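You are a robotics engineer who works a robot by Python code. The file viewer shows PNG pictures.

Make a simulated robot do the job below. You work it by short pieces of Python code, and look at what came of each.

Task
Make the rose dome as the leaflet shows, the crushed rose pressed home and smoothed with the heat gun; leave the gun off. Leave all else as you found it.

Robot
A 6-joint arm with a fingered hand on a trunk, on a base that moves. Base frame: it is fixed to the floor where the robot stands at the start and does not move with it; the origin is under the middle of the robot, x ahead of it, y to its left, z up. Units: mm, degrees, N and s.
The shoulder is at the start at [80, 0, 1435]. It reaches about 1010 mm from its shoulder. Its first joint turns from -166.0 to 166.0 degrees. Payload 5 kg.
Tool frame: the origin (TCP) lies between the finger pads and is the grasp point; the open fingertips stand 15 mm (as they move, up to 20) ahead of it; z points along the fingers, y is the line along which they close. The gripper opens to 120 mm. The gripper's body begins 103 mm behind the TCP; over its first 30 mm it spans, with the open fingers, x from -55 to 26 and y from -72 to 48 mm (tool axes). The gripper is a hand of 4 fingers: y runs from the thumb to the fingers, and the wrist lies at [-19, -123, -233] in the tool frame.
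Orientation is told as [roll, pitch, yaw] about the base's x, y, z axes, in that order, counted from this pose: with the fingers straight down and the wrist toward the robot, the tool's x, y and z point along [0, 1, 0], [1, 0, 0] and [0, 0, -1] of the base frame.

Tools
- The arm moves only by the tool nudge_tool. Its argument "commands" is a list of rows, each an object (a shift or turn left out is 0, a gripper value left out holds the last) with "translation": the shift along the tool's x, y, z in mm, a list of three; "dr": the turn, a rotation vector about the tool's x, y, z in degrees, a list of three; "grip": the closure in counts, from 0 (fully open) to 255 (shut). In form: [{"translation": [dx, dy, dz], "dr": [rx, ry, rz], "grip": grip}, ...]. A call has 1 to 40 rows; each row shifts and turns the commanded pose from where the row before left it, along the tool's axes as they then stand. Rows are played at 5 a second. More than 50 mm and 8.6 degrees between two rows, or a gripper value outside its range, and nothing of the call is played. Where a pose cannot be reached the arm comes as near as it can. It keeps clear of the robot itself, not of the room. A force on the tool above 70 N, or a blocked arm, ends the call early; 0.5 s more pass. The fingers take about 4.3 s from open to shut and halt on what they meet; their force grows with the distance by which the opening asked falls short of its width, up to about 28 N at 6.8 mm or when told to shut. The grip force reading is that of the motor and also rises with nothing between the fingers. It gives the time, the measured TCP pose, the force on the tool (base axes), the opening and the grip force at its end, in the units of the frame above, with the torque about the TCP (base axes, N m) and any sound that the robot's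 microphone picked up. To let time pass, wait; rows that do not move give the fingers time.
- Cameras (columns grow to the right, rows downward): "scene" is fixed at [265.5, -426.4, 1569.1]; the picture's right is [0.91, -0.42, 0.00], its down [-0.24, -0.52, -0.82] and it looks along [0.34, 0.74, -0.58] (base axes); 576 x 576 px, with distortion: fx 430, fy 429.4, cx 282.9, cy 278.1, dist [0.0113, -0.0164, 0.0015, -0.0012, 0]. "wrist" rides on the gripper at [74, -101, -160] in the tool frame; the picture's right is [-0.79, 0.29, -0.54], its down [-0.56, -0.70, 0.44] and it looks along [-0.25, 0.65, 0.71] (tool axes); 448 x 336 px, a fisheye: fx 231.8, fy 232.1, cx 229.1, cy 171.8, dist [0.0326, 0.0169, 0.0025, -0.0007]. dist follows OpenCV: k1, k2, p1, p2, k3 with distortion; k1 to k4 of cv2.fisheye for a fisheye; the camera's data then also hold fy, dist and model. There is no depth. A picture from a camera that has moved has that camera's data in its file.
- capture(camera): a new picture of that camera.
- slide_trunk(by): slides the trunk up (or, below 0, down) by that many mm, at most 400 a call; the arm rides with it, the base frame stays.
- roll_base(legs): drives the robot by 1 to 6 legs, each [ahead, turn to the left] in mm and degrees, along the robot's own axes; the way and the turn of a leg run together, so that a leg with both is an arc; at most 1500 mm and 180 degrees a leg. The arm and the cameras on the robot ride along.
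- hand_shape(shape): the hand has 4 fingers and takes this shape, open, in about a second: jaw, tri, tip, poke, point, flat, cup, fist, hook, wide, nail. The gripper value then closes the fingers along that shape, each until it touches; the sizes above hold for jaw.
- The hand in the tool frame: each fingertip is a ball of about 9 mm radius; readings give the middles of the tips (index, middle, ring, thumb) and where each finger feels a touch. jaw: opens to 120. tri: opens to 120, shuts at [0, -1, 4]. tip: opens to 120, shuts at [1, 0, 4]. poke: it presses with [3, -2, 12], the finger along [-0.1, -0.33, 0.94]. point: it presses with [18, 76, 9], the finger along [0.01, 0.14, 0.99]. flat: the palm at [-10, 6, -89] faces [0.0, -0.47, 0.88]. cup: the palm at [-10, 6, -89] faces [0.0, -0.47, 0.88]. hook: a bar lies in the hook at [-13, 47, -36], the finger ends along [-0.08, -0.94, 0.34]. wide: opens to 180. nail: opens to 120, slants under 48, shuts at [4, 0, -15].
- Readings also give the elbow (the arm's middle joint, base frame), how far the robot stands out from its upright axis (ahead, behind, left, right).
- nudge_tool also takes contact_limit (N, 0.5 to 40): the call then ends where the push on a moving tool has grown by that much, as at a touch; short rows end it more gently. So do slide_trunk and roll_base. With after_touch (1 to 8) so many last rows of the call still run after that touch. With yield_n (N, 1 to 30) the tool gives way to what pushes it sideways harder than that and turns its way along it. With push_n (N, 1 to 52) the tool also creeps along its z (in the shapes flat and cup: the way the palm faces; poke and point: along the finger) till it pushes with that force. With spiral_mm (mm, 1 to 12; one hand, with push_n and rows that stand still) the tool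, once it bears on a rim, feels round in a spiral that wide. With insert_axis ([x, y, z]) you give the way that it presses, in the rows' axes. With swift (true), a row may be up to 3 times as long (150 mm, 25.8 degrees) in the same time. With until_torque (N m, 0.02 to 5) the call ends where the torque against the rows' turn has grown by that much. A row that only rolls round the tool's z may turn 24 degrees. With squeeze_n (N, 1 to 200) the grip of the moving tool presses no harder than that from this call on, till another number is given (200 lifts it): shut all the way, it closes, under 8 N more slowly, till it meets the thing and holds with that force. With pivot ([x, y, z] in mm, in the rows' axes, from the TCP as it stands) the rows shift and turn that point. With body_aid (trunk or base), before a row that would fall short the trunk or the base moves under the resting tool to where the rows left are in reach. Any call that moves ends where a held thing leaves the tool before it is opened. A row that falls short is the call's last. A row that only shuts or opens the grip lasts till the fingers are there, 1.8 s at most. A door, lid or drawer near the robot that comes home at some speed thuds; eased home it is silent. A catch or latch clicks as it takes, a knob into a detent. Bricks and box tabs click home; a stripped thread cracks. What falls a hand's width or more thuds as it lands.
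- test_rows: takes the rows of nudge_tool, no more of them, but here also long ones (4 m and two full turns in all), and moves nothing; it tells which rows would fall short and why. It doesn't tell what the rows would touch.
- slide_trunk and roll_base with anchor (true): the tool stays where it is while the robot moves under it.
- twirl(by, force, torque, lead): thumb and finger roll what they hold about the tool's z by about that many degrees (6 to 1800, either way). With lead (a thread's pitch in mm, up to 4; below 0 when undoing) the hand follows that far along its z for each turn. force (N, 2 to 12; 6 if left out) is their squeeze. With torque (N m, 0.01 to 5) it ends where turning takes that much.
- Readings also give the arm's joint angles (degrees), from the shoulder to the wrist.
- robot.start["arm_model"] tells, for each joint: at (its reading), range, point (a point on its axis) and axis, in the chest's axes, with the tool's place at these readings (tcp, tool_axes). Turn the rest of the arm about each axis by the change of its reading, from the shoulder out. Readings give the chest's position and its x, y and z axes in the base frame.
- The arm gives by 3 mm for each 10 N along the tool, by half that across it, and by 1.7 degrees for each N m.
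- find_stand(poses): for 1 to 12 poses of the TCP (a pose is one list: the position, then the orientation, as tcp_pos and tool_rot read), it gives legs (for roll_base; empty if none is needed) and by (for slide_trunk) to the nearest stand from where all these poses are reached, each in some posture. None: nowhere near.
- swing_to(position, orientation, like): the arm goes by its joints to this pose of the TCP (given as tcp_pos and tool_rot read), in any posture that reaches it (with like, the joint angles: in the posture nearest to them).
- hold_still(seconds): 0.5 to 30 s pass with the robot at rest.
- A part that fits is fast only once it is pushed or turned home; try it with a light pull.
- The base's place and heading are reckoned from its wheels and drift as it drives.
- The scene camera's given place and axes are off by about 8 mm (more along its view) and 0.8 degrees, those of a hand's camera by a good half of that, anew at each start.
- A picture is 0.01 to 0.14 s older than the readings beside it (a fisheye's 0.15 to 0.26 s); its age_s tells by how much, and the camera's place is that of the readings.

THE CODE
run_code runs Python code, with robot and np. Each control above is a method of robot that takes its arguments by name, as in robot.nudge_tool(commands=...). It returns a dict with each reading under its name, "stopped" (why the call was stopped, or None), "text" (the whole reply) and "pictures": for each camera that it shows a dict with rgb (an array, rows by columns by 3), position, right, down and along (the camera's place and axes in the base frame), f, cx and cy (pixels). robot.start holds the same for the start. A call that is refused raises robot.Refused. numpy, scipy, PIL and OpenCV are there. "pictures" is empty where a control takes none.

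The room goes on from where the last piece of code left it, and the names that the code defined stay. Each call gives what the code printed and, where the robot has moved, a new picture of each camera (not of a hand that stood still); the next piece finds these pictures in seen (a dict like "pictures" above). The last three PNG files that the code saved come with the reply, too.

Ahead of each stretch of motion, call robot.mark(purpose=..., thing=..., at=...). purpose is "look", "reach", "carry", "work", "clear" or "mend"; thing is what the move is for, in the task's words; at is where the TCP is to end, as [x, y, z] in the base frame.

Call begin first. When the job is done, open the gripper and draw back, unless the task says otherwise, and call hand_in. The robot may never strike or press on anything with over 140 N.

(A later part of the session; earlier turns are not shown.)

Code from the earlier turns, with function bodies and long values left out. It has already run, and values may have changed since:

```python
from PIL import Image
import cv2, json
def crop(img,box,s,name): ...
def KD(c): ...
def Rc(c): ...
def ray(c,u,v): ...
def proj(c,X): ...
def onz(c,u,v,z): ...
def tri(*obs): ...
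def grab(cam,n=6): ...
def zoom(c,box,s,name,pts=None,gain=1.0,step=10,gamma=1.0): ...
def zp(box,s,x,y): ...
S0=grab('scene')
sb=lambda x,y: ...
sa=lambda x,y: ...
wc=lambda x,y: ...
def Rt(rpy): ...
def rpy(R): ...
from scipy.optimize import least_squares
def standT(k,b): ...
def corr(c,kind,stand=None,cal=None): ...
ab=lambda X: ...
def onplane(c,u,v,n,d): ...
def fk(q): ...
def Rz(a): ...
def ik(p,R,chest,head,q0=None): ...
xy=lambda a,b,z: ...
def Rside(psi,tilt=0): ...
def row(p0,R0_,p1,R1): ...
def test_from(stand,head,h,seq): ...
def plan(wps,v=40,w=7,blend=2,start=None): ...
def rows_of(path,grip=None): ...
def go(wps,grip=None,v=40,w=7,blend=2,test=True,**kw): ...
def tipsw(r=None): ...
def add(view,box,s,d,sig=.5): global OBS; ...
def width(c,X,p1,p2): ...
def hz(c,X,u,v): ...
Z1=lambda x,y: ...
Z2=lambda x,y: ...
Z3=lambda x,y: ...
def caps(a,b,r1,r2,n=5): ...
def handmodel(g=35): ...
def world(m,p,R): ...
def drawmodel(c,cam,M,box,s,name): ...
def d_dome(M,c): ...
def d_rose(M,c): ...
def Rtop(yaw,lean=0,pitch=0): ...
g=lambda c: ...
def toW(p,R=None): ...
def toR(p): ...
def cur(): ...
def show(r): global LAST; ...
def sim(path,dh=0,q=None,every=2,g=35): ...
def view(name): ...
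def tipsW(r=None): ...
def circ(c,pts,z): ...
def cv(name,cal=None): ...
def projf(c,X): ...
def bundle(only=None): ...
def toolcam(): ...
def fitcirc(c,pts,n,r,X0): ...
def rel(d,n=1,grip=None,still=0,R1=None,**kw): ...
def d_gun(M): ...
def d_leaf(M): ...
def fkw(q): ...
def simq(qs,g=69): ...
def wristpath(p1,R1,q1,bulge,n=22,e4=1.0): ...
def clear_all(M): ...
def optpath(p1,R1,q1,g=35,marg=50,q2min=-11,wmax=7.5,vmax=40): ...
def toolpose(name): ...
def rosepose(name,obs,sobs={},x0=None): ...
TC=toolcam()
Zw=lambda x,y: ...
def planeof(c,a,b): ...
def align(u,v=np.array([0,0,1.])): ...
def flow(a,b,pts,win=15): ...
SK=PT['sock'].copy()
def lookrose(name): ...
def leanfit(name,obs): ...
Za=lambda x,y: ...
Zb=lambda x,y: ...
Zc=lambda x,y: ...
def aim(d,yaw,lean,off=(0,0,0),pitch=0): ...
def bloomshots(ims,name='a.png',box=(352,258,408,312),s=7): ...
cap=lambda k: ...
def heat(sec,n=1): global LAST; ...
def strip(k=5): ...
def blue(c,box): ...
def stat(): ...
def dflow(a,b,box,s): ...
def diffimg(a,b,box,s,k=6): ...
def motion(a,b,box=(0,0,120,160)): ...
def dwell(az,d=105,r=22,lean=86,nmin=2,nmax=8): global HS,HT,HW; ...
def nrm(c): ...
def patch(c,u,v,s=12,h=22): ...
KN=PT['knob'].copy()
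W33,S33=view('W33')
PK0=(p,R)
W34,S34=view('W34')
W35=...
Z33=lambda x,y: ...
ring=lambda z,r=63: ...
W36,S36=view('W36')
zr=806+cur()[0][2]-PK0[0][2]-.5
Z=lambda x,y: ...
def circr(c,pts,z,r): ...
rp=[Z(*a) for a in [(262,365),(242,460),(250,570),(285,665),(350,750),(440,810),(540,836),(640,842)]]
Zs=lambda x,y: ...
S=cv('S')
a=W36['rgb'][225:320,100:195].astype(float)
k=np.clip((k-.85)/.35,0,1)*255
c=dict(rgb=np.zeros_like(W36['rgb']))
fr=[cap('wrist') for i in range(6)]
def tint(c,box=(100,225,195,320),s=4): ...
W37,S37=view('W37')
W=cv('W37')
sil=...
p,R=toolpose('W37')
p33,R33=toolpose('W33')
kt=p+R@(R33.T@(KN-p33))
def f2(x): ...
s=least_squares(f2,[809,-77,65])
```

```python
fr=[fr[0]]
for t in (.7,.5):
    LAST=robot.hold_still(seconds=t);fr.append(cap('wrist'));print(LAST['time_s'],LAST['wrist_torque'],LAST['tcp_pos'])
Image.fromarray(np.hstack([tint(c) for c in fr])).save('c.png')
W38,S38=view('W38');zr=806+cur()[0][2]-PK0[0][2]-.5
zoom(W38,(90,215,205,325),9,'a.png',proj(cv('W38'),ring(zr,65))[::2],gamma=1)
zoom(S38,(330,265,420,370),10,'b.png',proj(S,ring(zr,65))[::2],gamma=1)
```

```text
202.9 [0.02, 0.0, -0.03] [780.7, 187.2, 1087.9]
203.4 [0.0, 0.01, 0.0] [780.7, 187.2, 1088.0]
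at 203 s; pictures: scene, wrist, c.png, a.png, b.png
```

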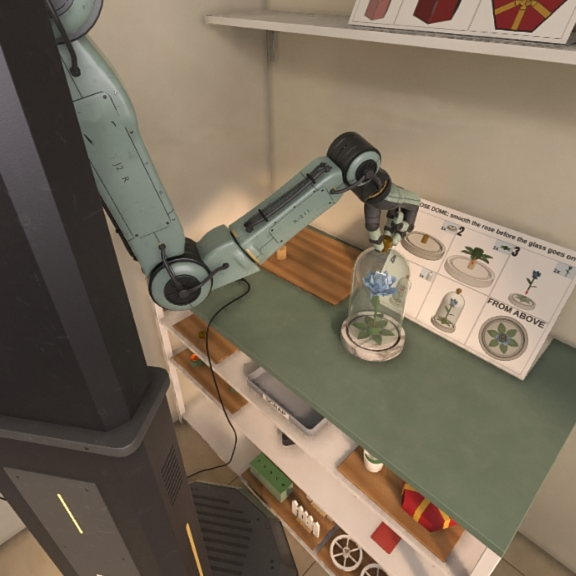

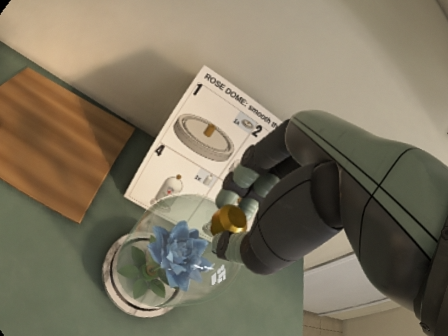

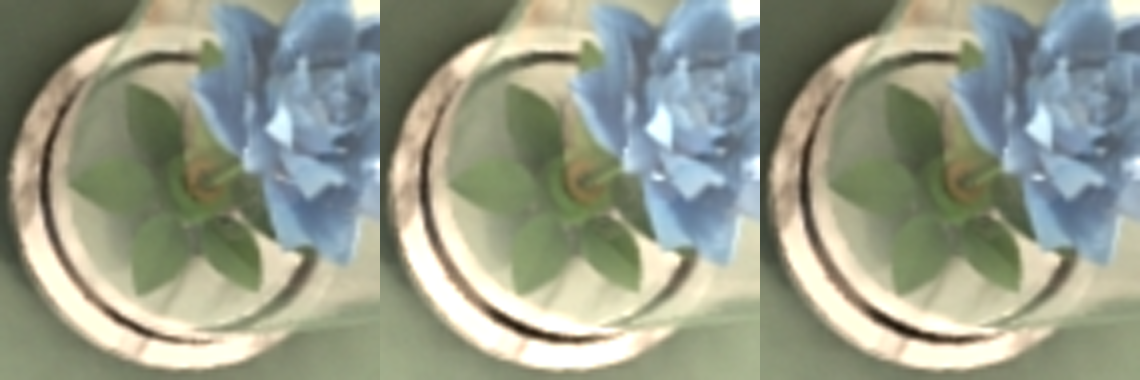

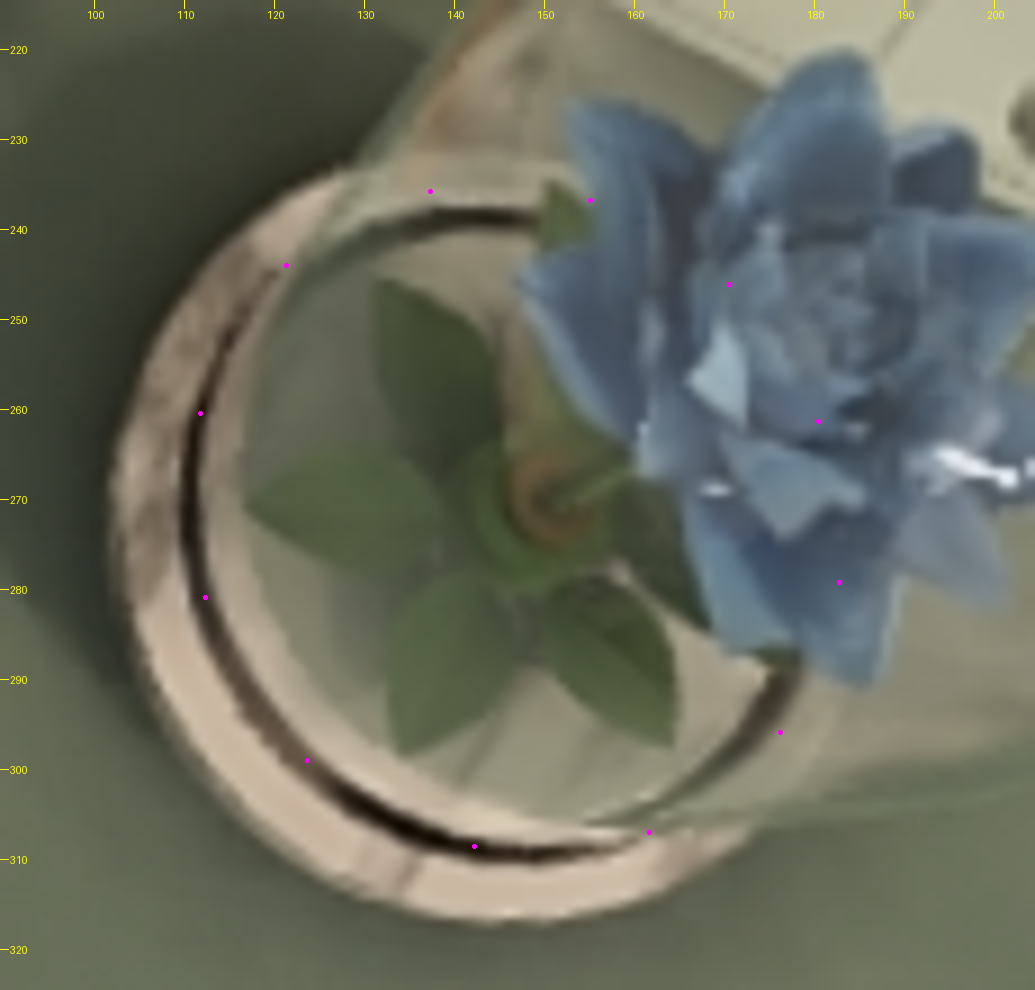

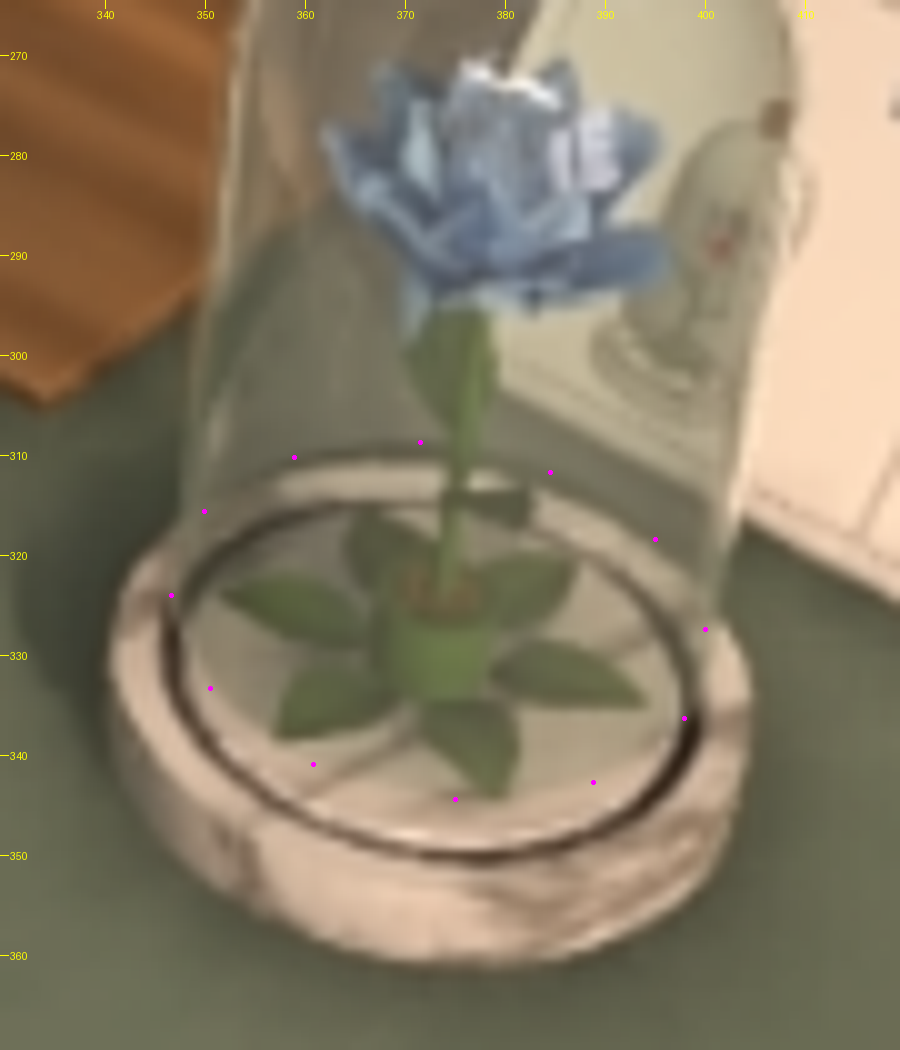

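```python
kT=R33.T@(KN-p33);uT=R33.T@[0,0,1.]
def outline(c):
    box=(100,185,250,320);s=4
    im=cv2.resize(np.clip(c['rgb'][box[1]:box[3],box[0]:box[2]]*1.3,0,255).astype(np.uint8),None,fx=s,fy=s,interpolation=cv2.INTER_CUBIC)
    e1=np.cross(uT,[0,1,0]);e1/=np.linalg.norm(e1);e2=np.cross(uT,e1);P_=[]
    for h,r in [(242,65),(87,65)]+[(87-65*np.sin(t),65*np.cos(t)) for t in np.linspace(0,1.5,12)]:
        P_+=[kT-uT*h+r*(np.cos(a)*e1+np.sin(a)*e2) for a in np.linspace(0,6.28,60)]
    hull=cv2.convexHull(np.float32(proj(TC,P_)))[:,0]
    for u,v in hull[::2]: cv2.circle(im,(int((u-box[0]+.5)*s),int((v-box[1]+.5)*s)),1,(255,0,255),-1)
    return im
Image.fromarray(np.vstack([np.hstack([outline(W33),outline(W34)]),np.hstack([outline(W35),outline(W38)])])).save('a.png')
a=S38['rgb'].astype(float);b=S33['rgb'].astype(float);k=(a[400:440,380:440].mean((0,1))/b[400:440,380:440].mean((0,1)))
c=dict(rgb=np.clip(128+400*((a/(b*k+1)).mean(2,keepdims=True)-1),0,255).repeat(3,2).astype(np.uint8));zoom(c,(330,265,420,370),10,'b.png',proj(S,ring(zr,65)))
```

```text
at 203 s; pictures: a.png, b.png
```

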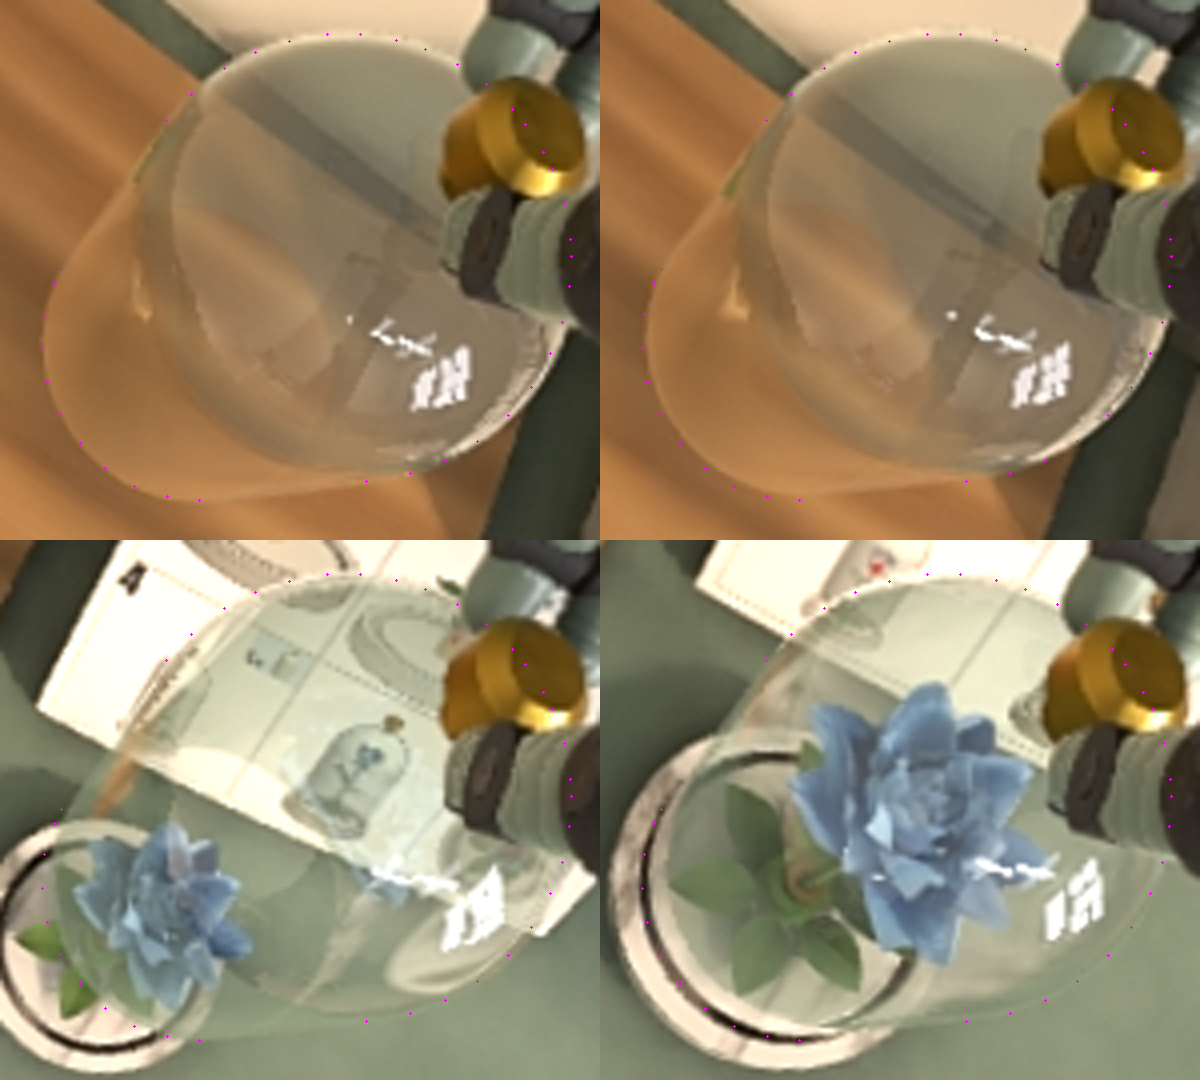

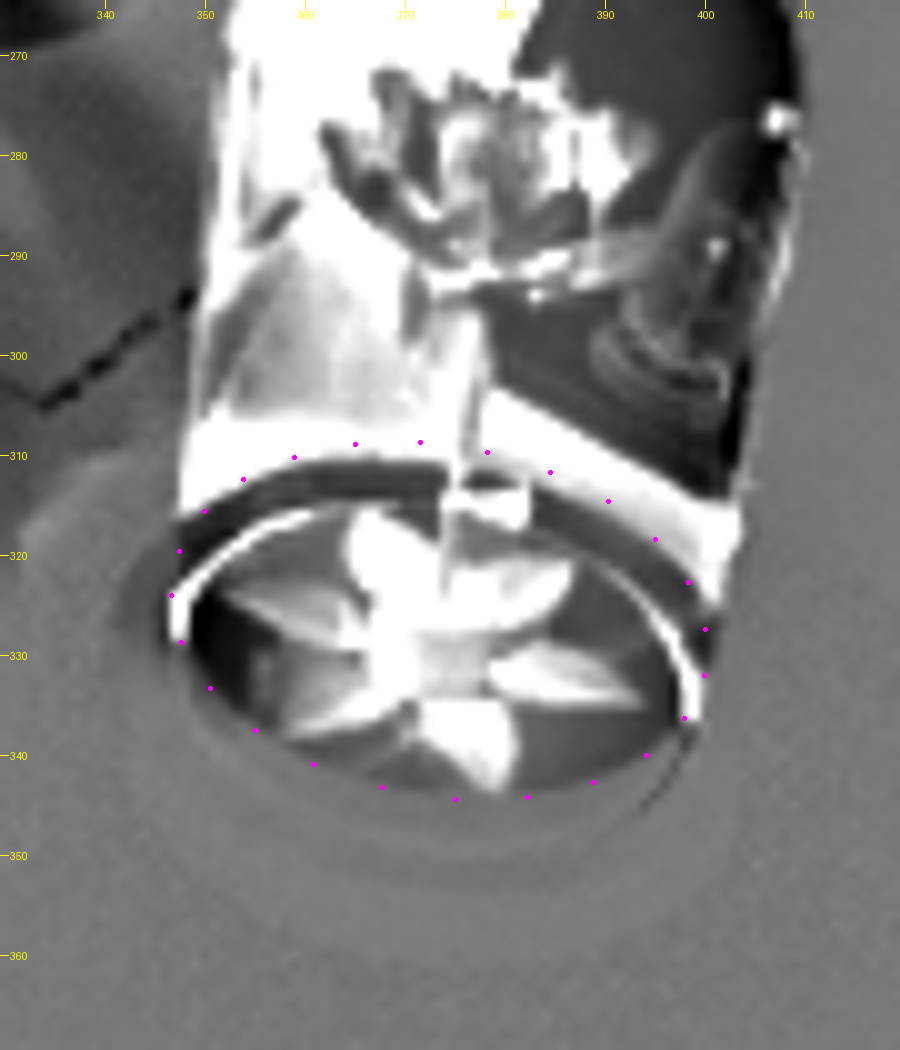

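```python
W=cv('W38');bc=xy(808.5,-77,824.5)
for a in [(262,350),(241,450),(250,570),(290,665),(360,740),(450,795),(560,822)]:
    X=ab(onz(W,*Z(*a),824.5)-bc);print(np.degrees(np.arctan2(X[1],X[0])).round(),((np.hypot(*X[:2])+77.2)/2).round(1))
sil=[(W,Z(*a)) for a in [(420,70),(370,143),(322,212),(1000,795),(850,818),(720,830)]]+[(S,Zs(*a)) for a in [(211,100),(196,290),(180,490),(760,350),(745,470),(725,590)]]
s=least_squares(f2,[809,-77,65]);print(s.x,s.fun)
```

```text
80.0 68.0
100.0 65.8
125.0 64.8
146.0 64.8
166.0 64.9
-172.0 66.0
-151.0 68.1
[808.5 -76.   64.8] [-0.2 -0.6 -0.9 -0.6 -0.3 -0.8  2.1  1.1  0.  -1.6  0.4  1.4]
at 203 s; pictures: none, as the robot has not moved
```

```python
p,R=cur()
rs=rows_of([(p+xy(*k),R) for k in [(0,0,0),(-1,0,-5),(-1,0,-10)]+[(-1,0,-10-2.5*i) for i in range(1,9)]])
show(robot.nudge_tool(commands=rs,contact_limit=5))
W39,S39=view('W39');zr=806+cur()[0][2]-PK0[0][2]-.5;print(zr)
zoom(W39,(90,215,205,325),9,'a.png',gamma=1)
zoom(S39,(330,265,420,370),10,'b.png',gamma=1)
```

```text
time_s: 205.5
tcp_pos: [779.4, 187.3, 1067.0]
tool_rot: [-0.1, -5.8, 13.6]
force: [-0.3, 1.0, -5.3]
wrist_torque: [-0.02, 0.03, 0.0]
finger_gap: 18.9
grip_force: 27.8
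fingertips: [[11.0, 18.5, 5.5], [-10.9, 18.4, 3.8], [-32.9, -4.9, -78.3], [0.5, -21.2, 2.9]]
touch: [[5.9, 13.4, 3.9], [-8.6, 11.7, 4.3], -, [0.9, -15.2, 5.0]]
joint angles: [59.6, 4.5, 0.0, 114.7, 13.3, -78.3, -17.4]
elbow: [327.2, 168.4, 1154.3]
trunk travel left (down, up): [-837.0, 3.0]
chest position: [210.7, 110.5, 1557.4]
stopped in row 8: the force on the tool changed by as much as was asked; the commanded pose now lies on the row's line, as far along as the tool got
world ab [ 804.9  -73.9 1067. ]
821.0999999999999
at 205 s; pictures: scene, wrist, a.png, b.png
```

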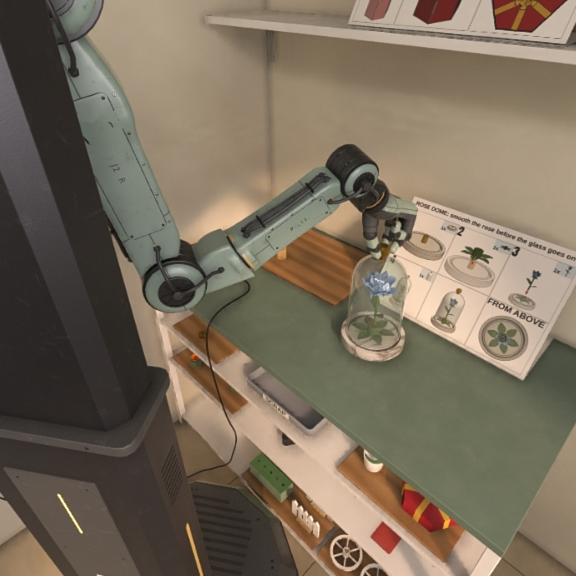

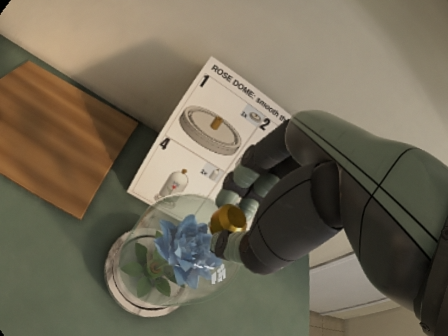

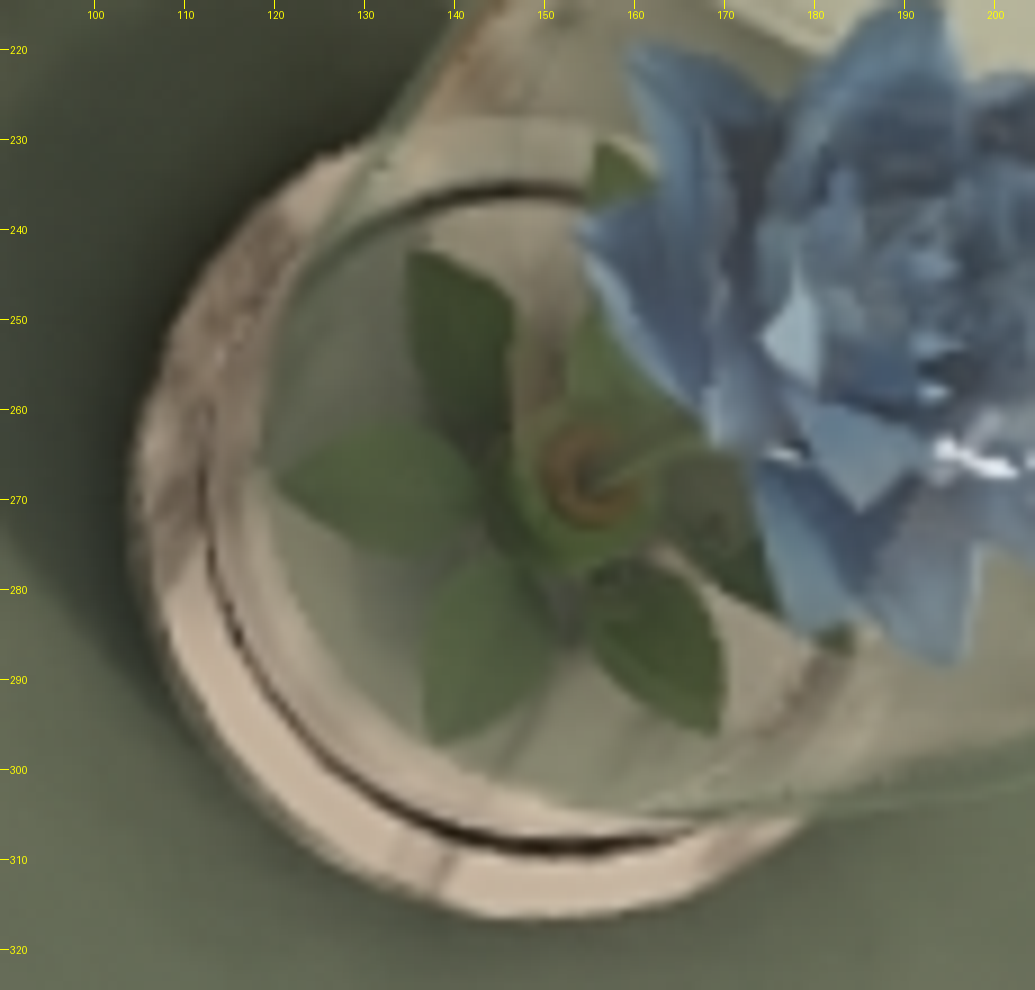

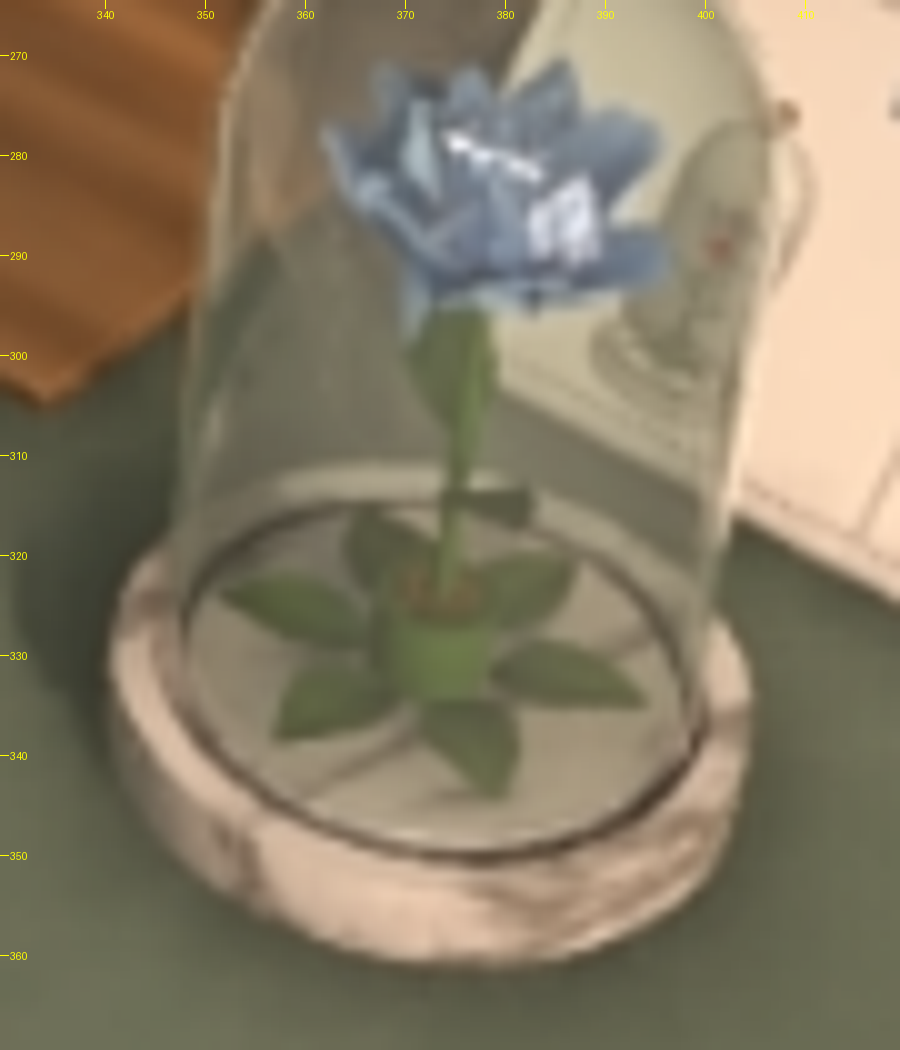

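```python
p,R=cur()
rs=rows_of([(p+xy(*k),R) for k in [(0,0,0),(-1,-1.5,0)]+[(-1,-1.5,-1.5*i) for i in range(1,9)]])
show(robot.nudge_tool(commands=rs,contact_limit=8))
W40,S40=view('W40');zr=806+cur()[0][2]-PK0[0][2]-.5;print(zr)
zoom(W40,(90,215,205,325),9,'a.png',gamma=1)
zoom(S40,(330,235,420,370),8,'b.png',gamma=1)
```

```text
time_s: 207.9
tcp_pos: [778.6, 186.2, 1062.0]
tool_rot: [-0.1, -5.7, 13.6]
force: [1.0, 0.0, -3.3]
wrist_torque: [0.0, -0.04, 0.02]
finger_gap: 18.9
grip_force: 28.0
fingertips: [[10.7, 16.7, 5.5], [-10.9, 18.4, 3.8], [-32.9, -4.9, -78.3], [0.5, -21.2, 2.9]]
touch: [[6.9, 12.5, 3.4], [-9.5, 11.7, 4.3], -, [1.0, -14.6, 4.7]]
joint angles: [59.7, 4.2, 0.0, 114.1, 13.5, -77.3, -17.8]
elbow: [327.1, 166.2, 1152.7]
trunk travel left (down, up): [-837.0, 3.0]
chest position: [210.2, 110.5, 1557.4]
stopped in row 9: the force on the tool changed by as much as was asked; the commanded pose now lies on the row's line, as far along as the tool got
world ab [ 803.8  -74.7 1062. ]
816.0999999999999
at 208 s; pictures: scene, wrist, a.png, b.png
```

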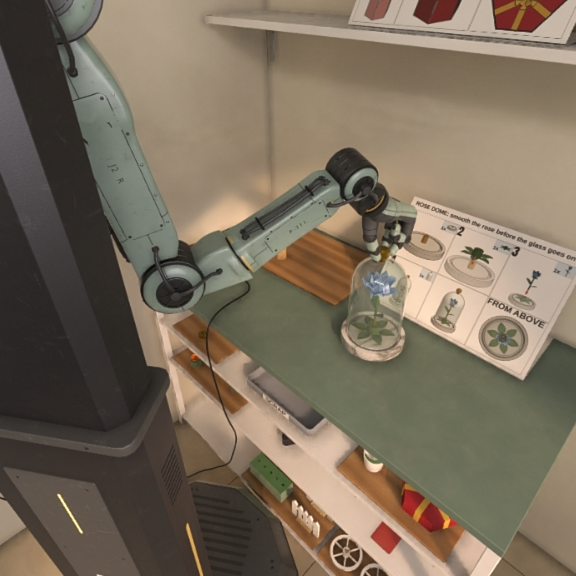

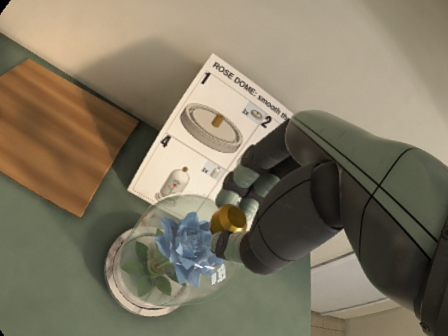

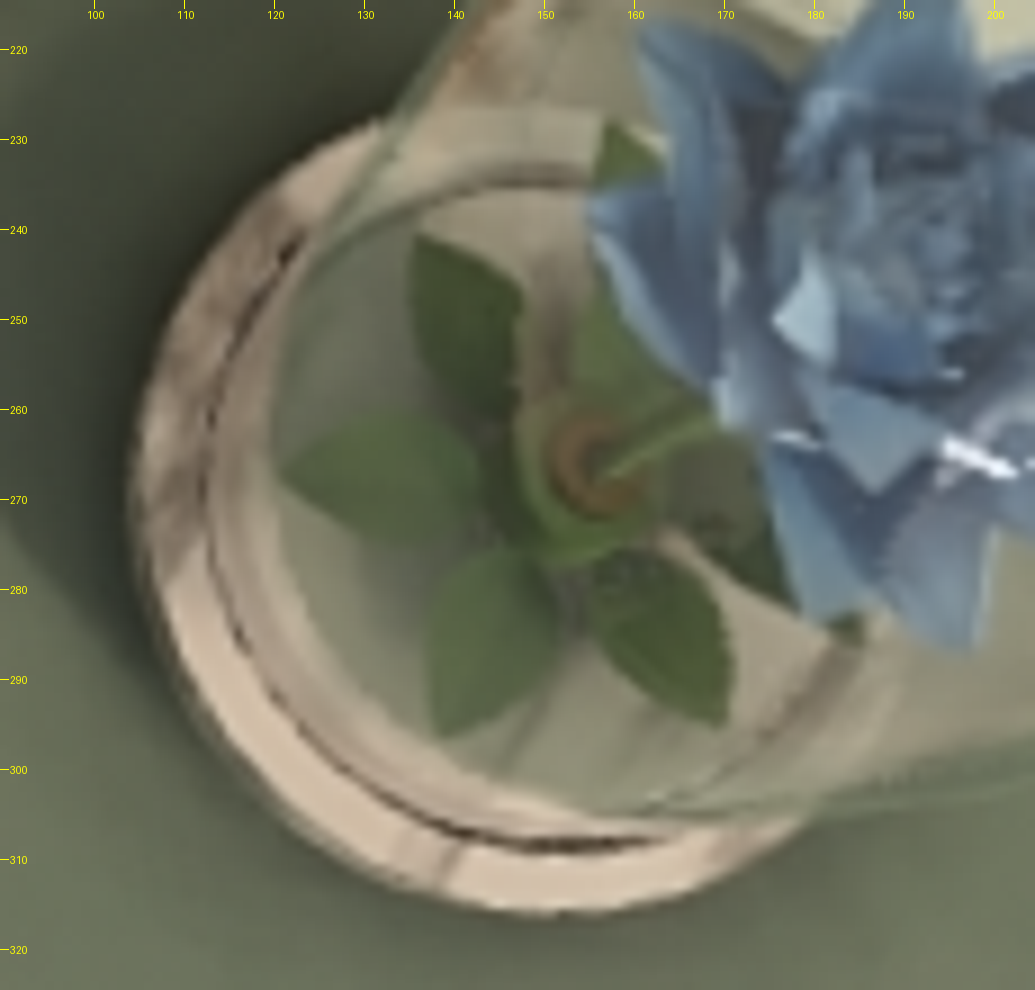

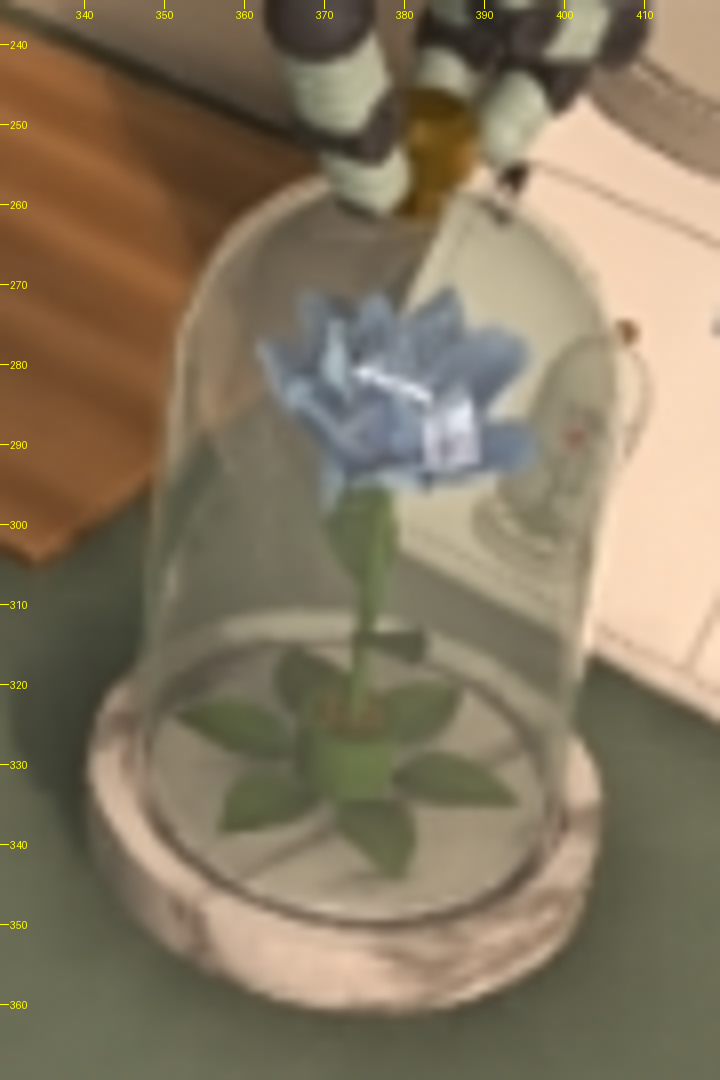

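```python
p,R=cur();pe=p+xy(-70,110,120)
robot.mark(purpose='clear',thing='glass dome',at=toR(pe))
rs=[dict(grip=150)]+rows_of(plan([(p+[0,0,70],R),(pe,Rtop(0,0,-8))],v=25),0)
t=robot.test_rows(commands=rs)['text'];print(t)
if t.startswith('every'):
    show(robot.nudge_tool(commands=rs))
    W41,S41=view('W41')
    zoom(W41,(140,200,330,336),6,'a.png',gamma=.9)
    zoom(S41,(330,235,420,370),8,'b.png',proj(S,[np.r_[SK[:2],816.5+242]]),gamma=1)
    Image.fromarray(np.vstack([cv2.resize(c['rgb'][170:390,130:576],None,fx=2.4,fy=2.4,interpolation=cv2.INTER_CUBIC) for c in (S0,S41)])).save('c.png')
```

```text
every row is in reach
fingertips at the last pose, as now bent (base frame): [[691.0, 284.0, 1178.0], [698.0, 264.0, 1180.0], [672.0, 232.0, 1257.0], [658.0, 262.0, 1175.0]]
time_s: 211.7
tcp_pos: [678.3, 266.9, 1181.0]
tool_rot: [0.1, -8.5, 18.0]
force: [-0.4, 0.0, -0.3]
wrist_torque: [-0.01, 0.01, -0.01]
finger_gap: 114.5
grip_force: 0.0
fingertips: [[11.8, 67.4, 4.9], [-11.0, 69.6, 4.9], [-33.4, -8.0, -64.6], [0.2, -70.5, 1.2]]
joint angles: [48.4, 0.0, 0.0, 141.7, 9.2, -96.9, -7.8]
elbow: [295.8, 178.3, 1150.3]
trunk travel left (down, up): [-837.0, 3.0]
chest position: [210.3, 110.4, 1557.7]
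world ab [ 733.8   33.3 1181. ]
at 212 s; pictures: scene, wrist, a.png, b.png, c.png
```

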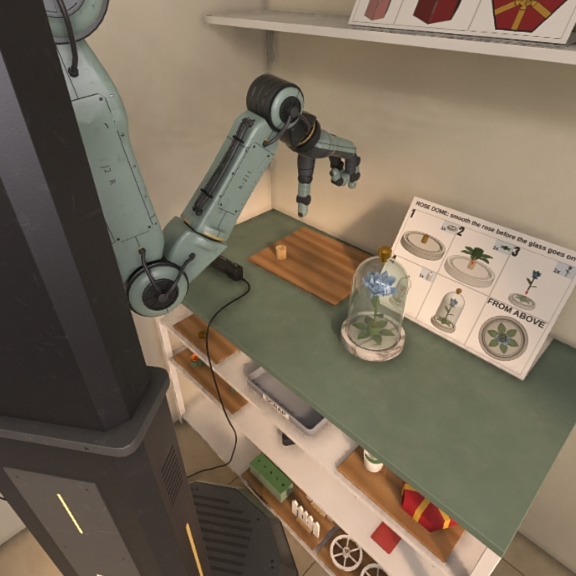

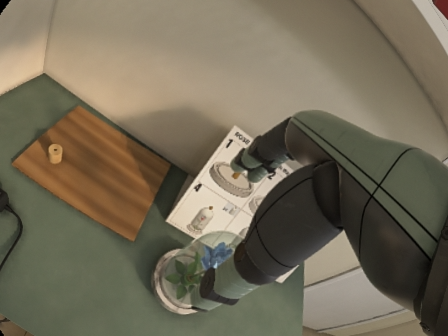

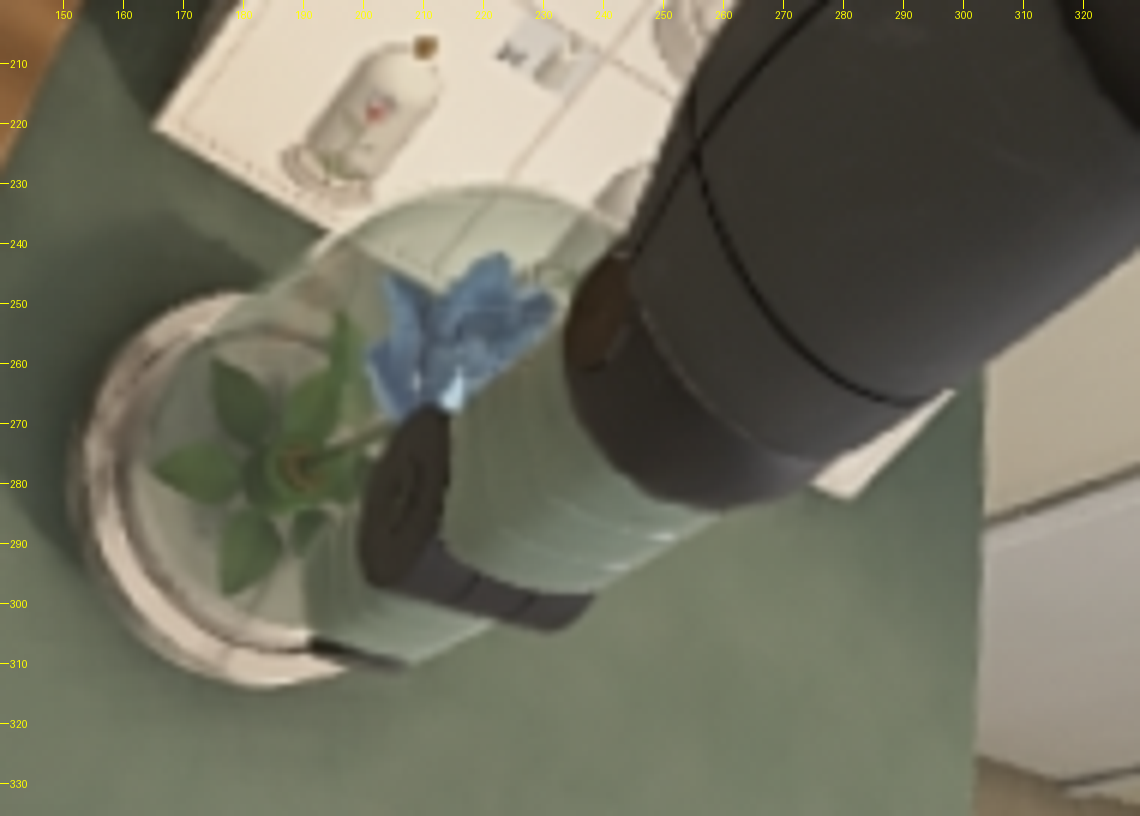

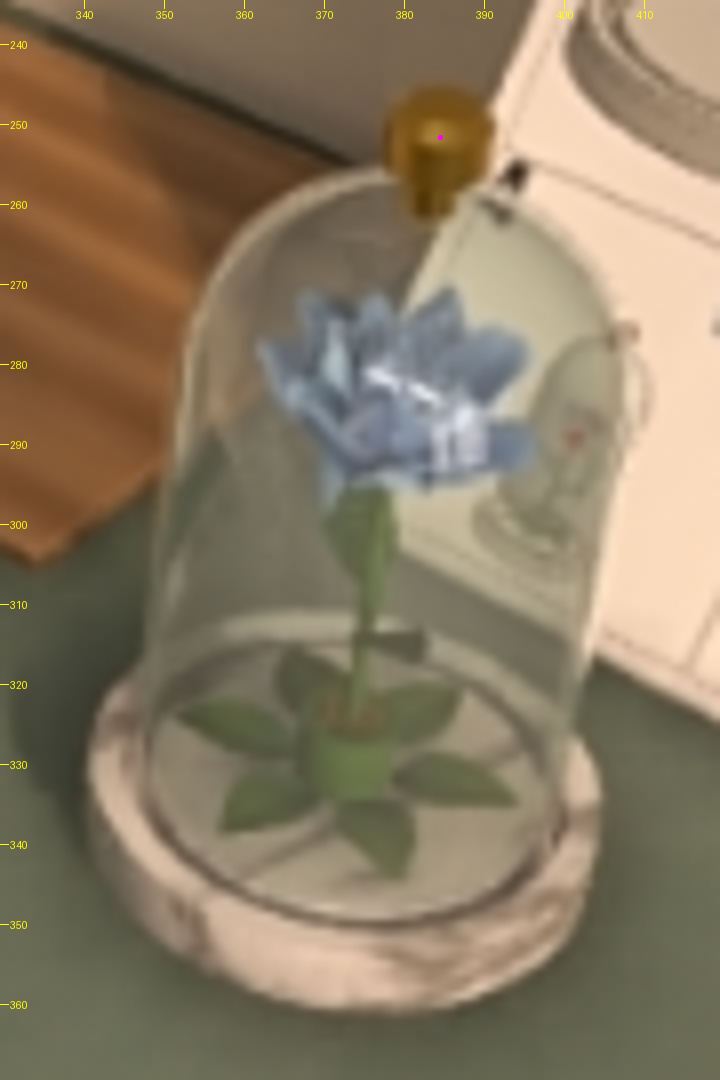

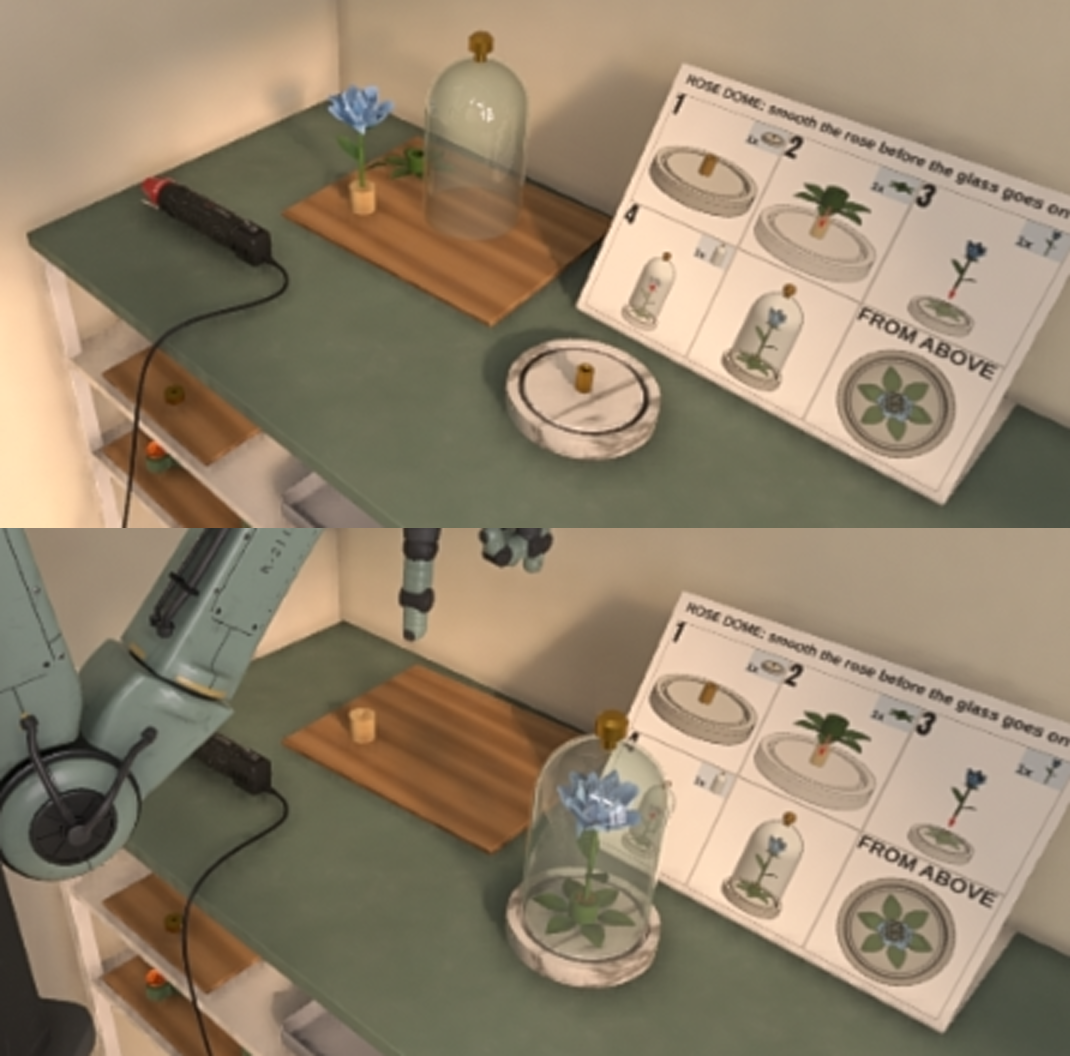

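Request:
hand_in()

```text
Handed in.
```

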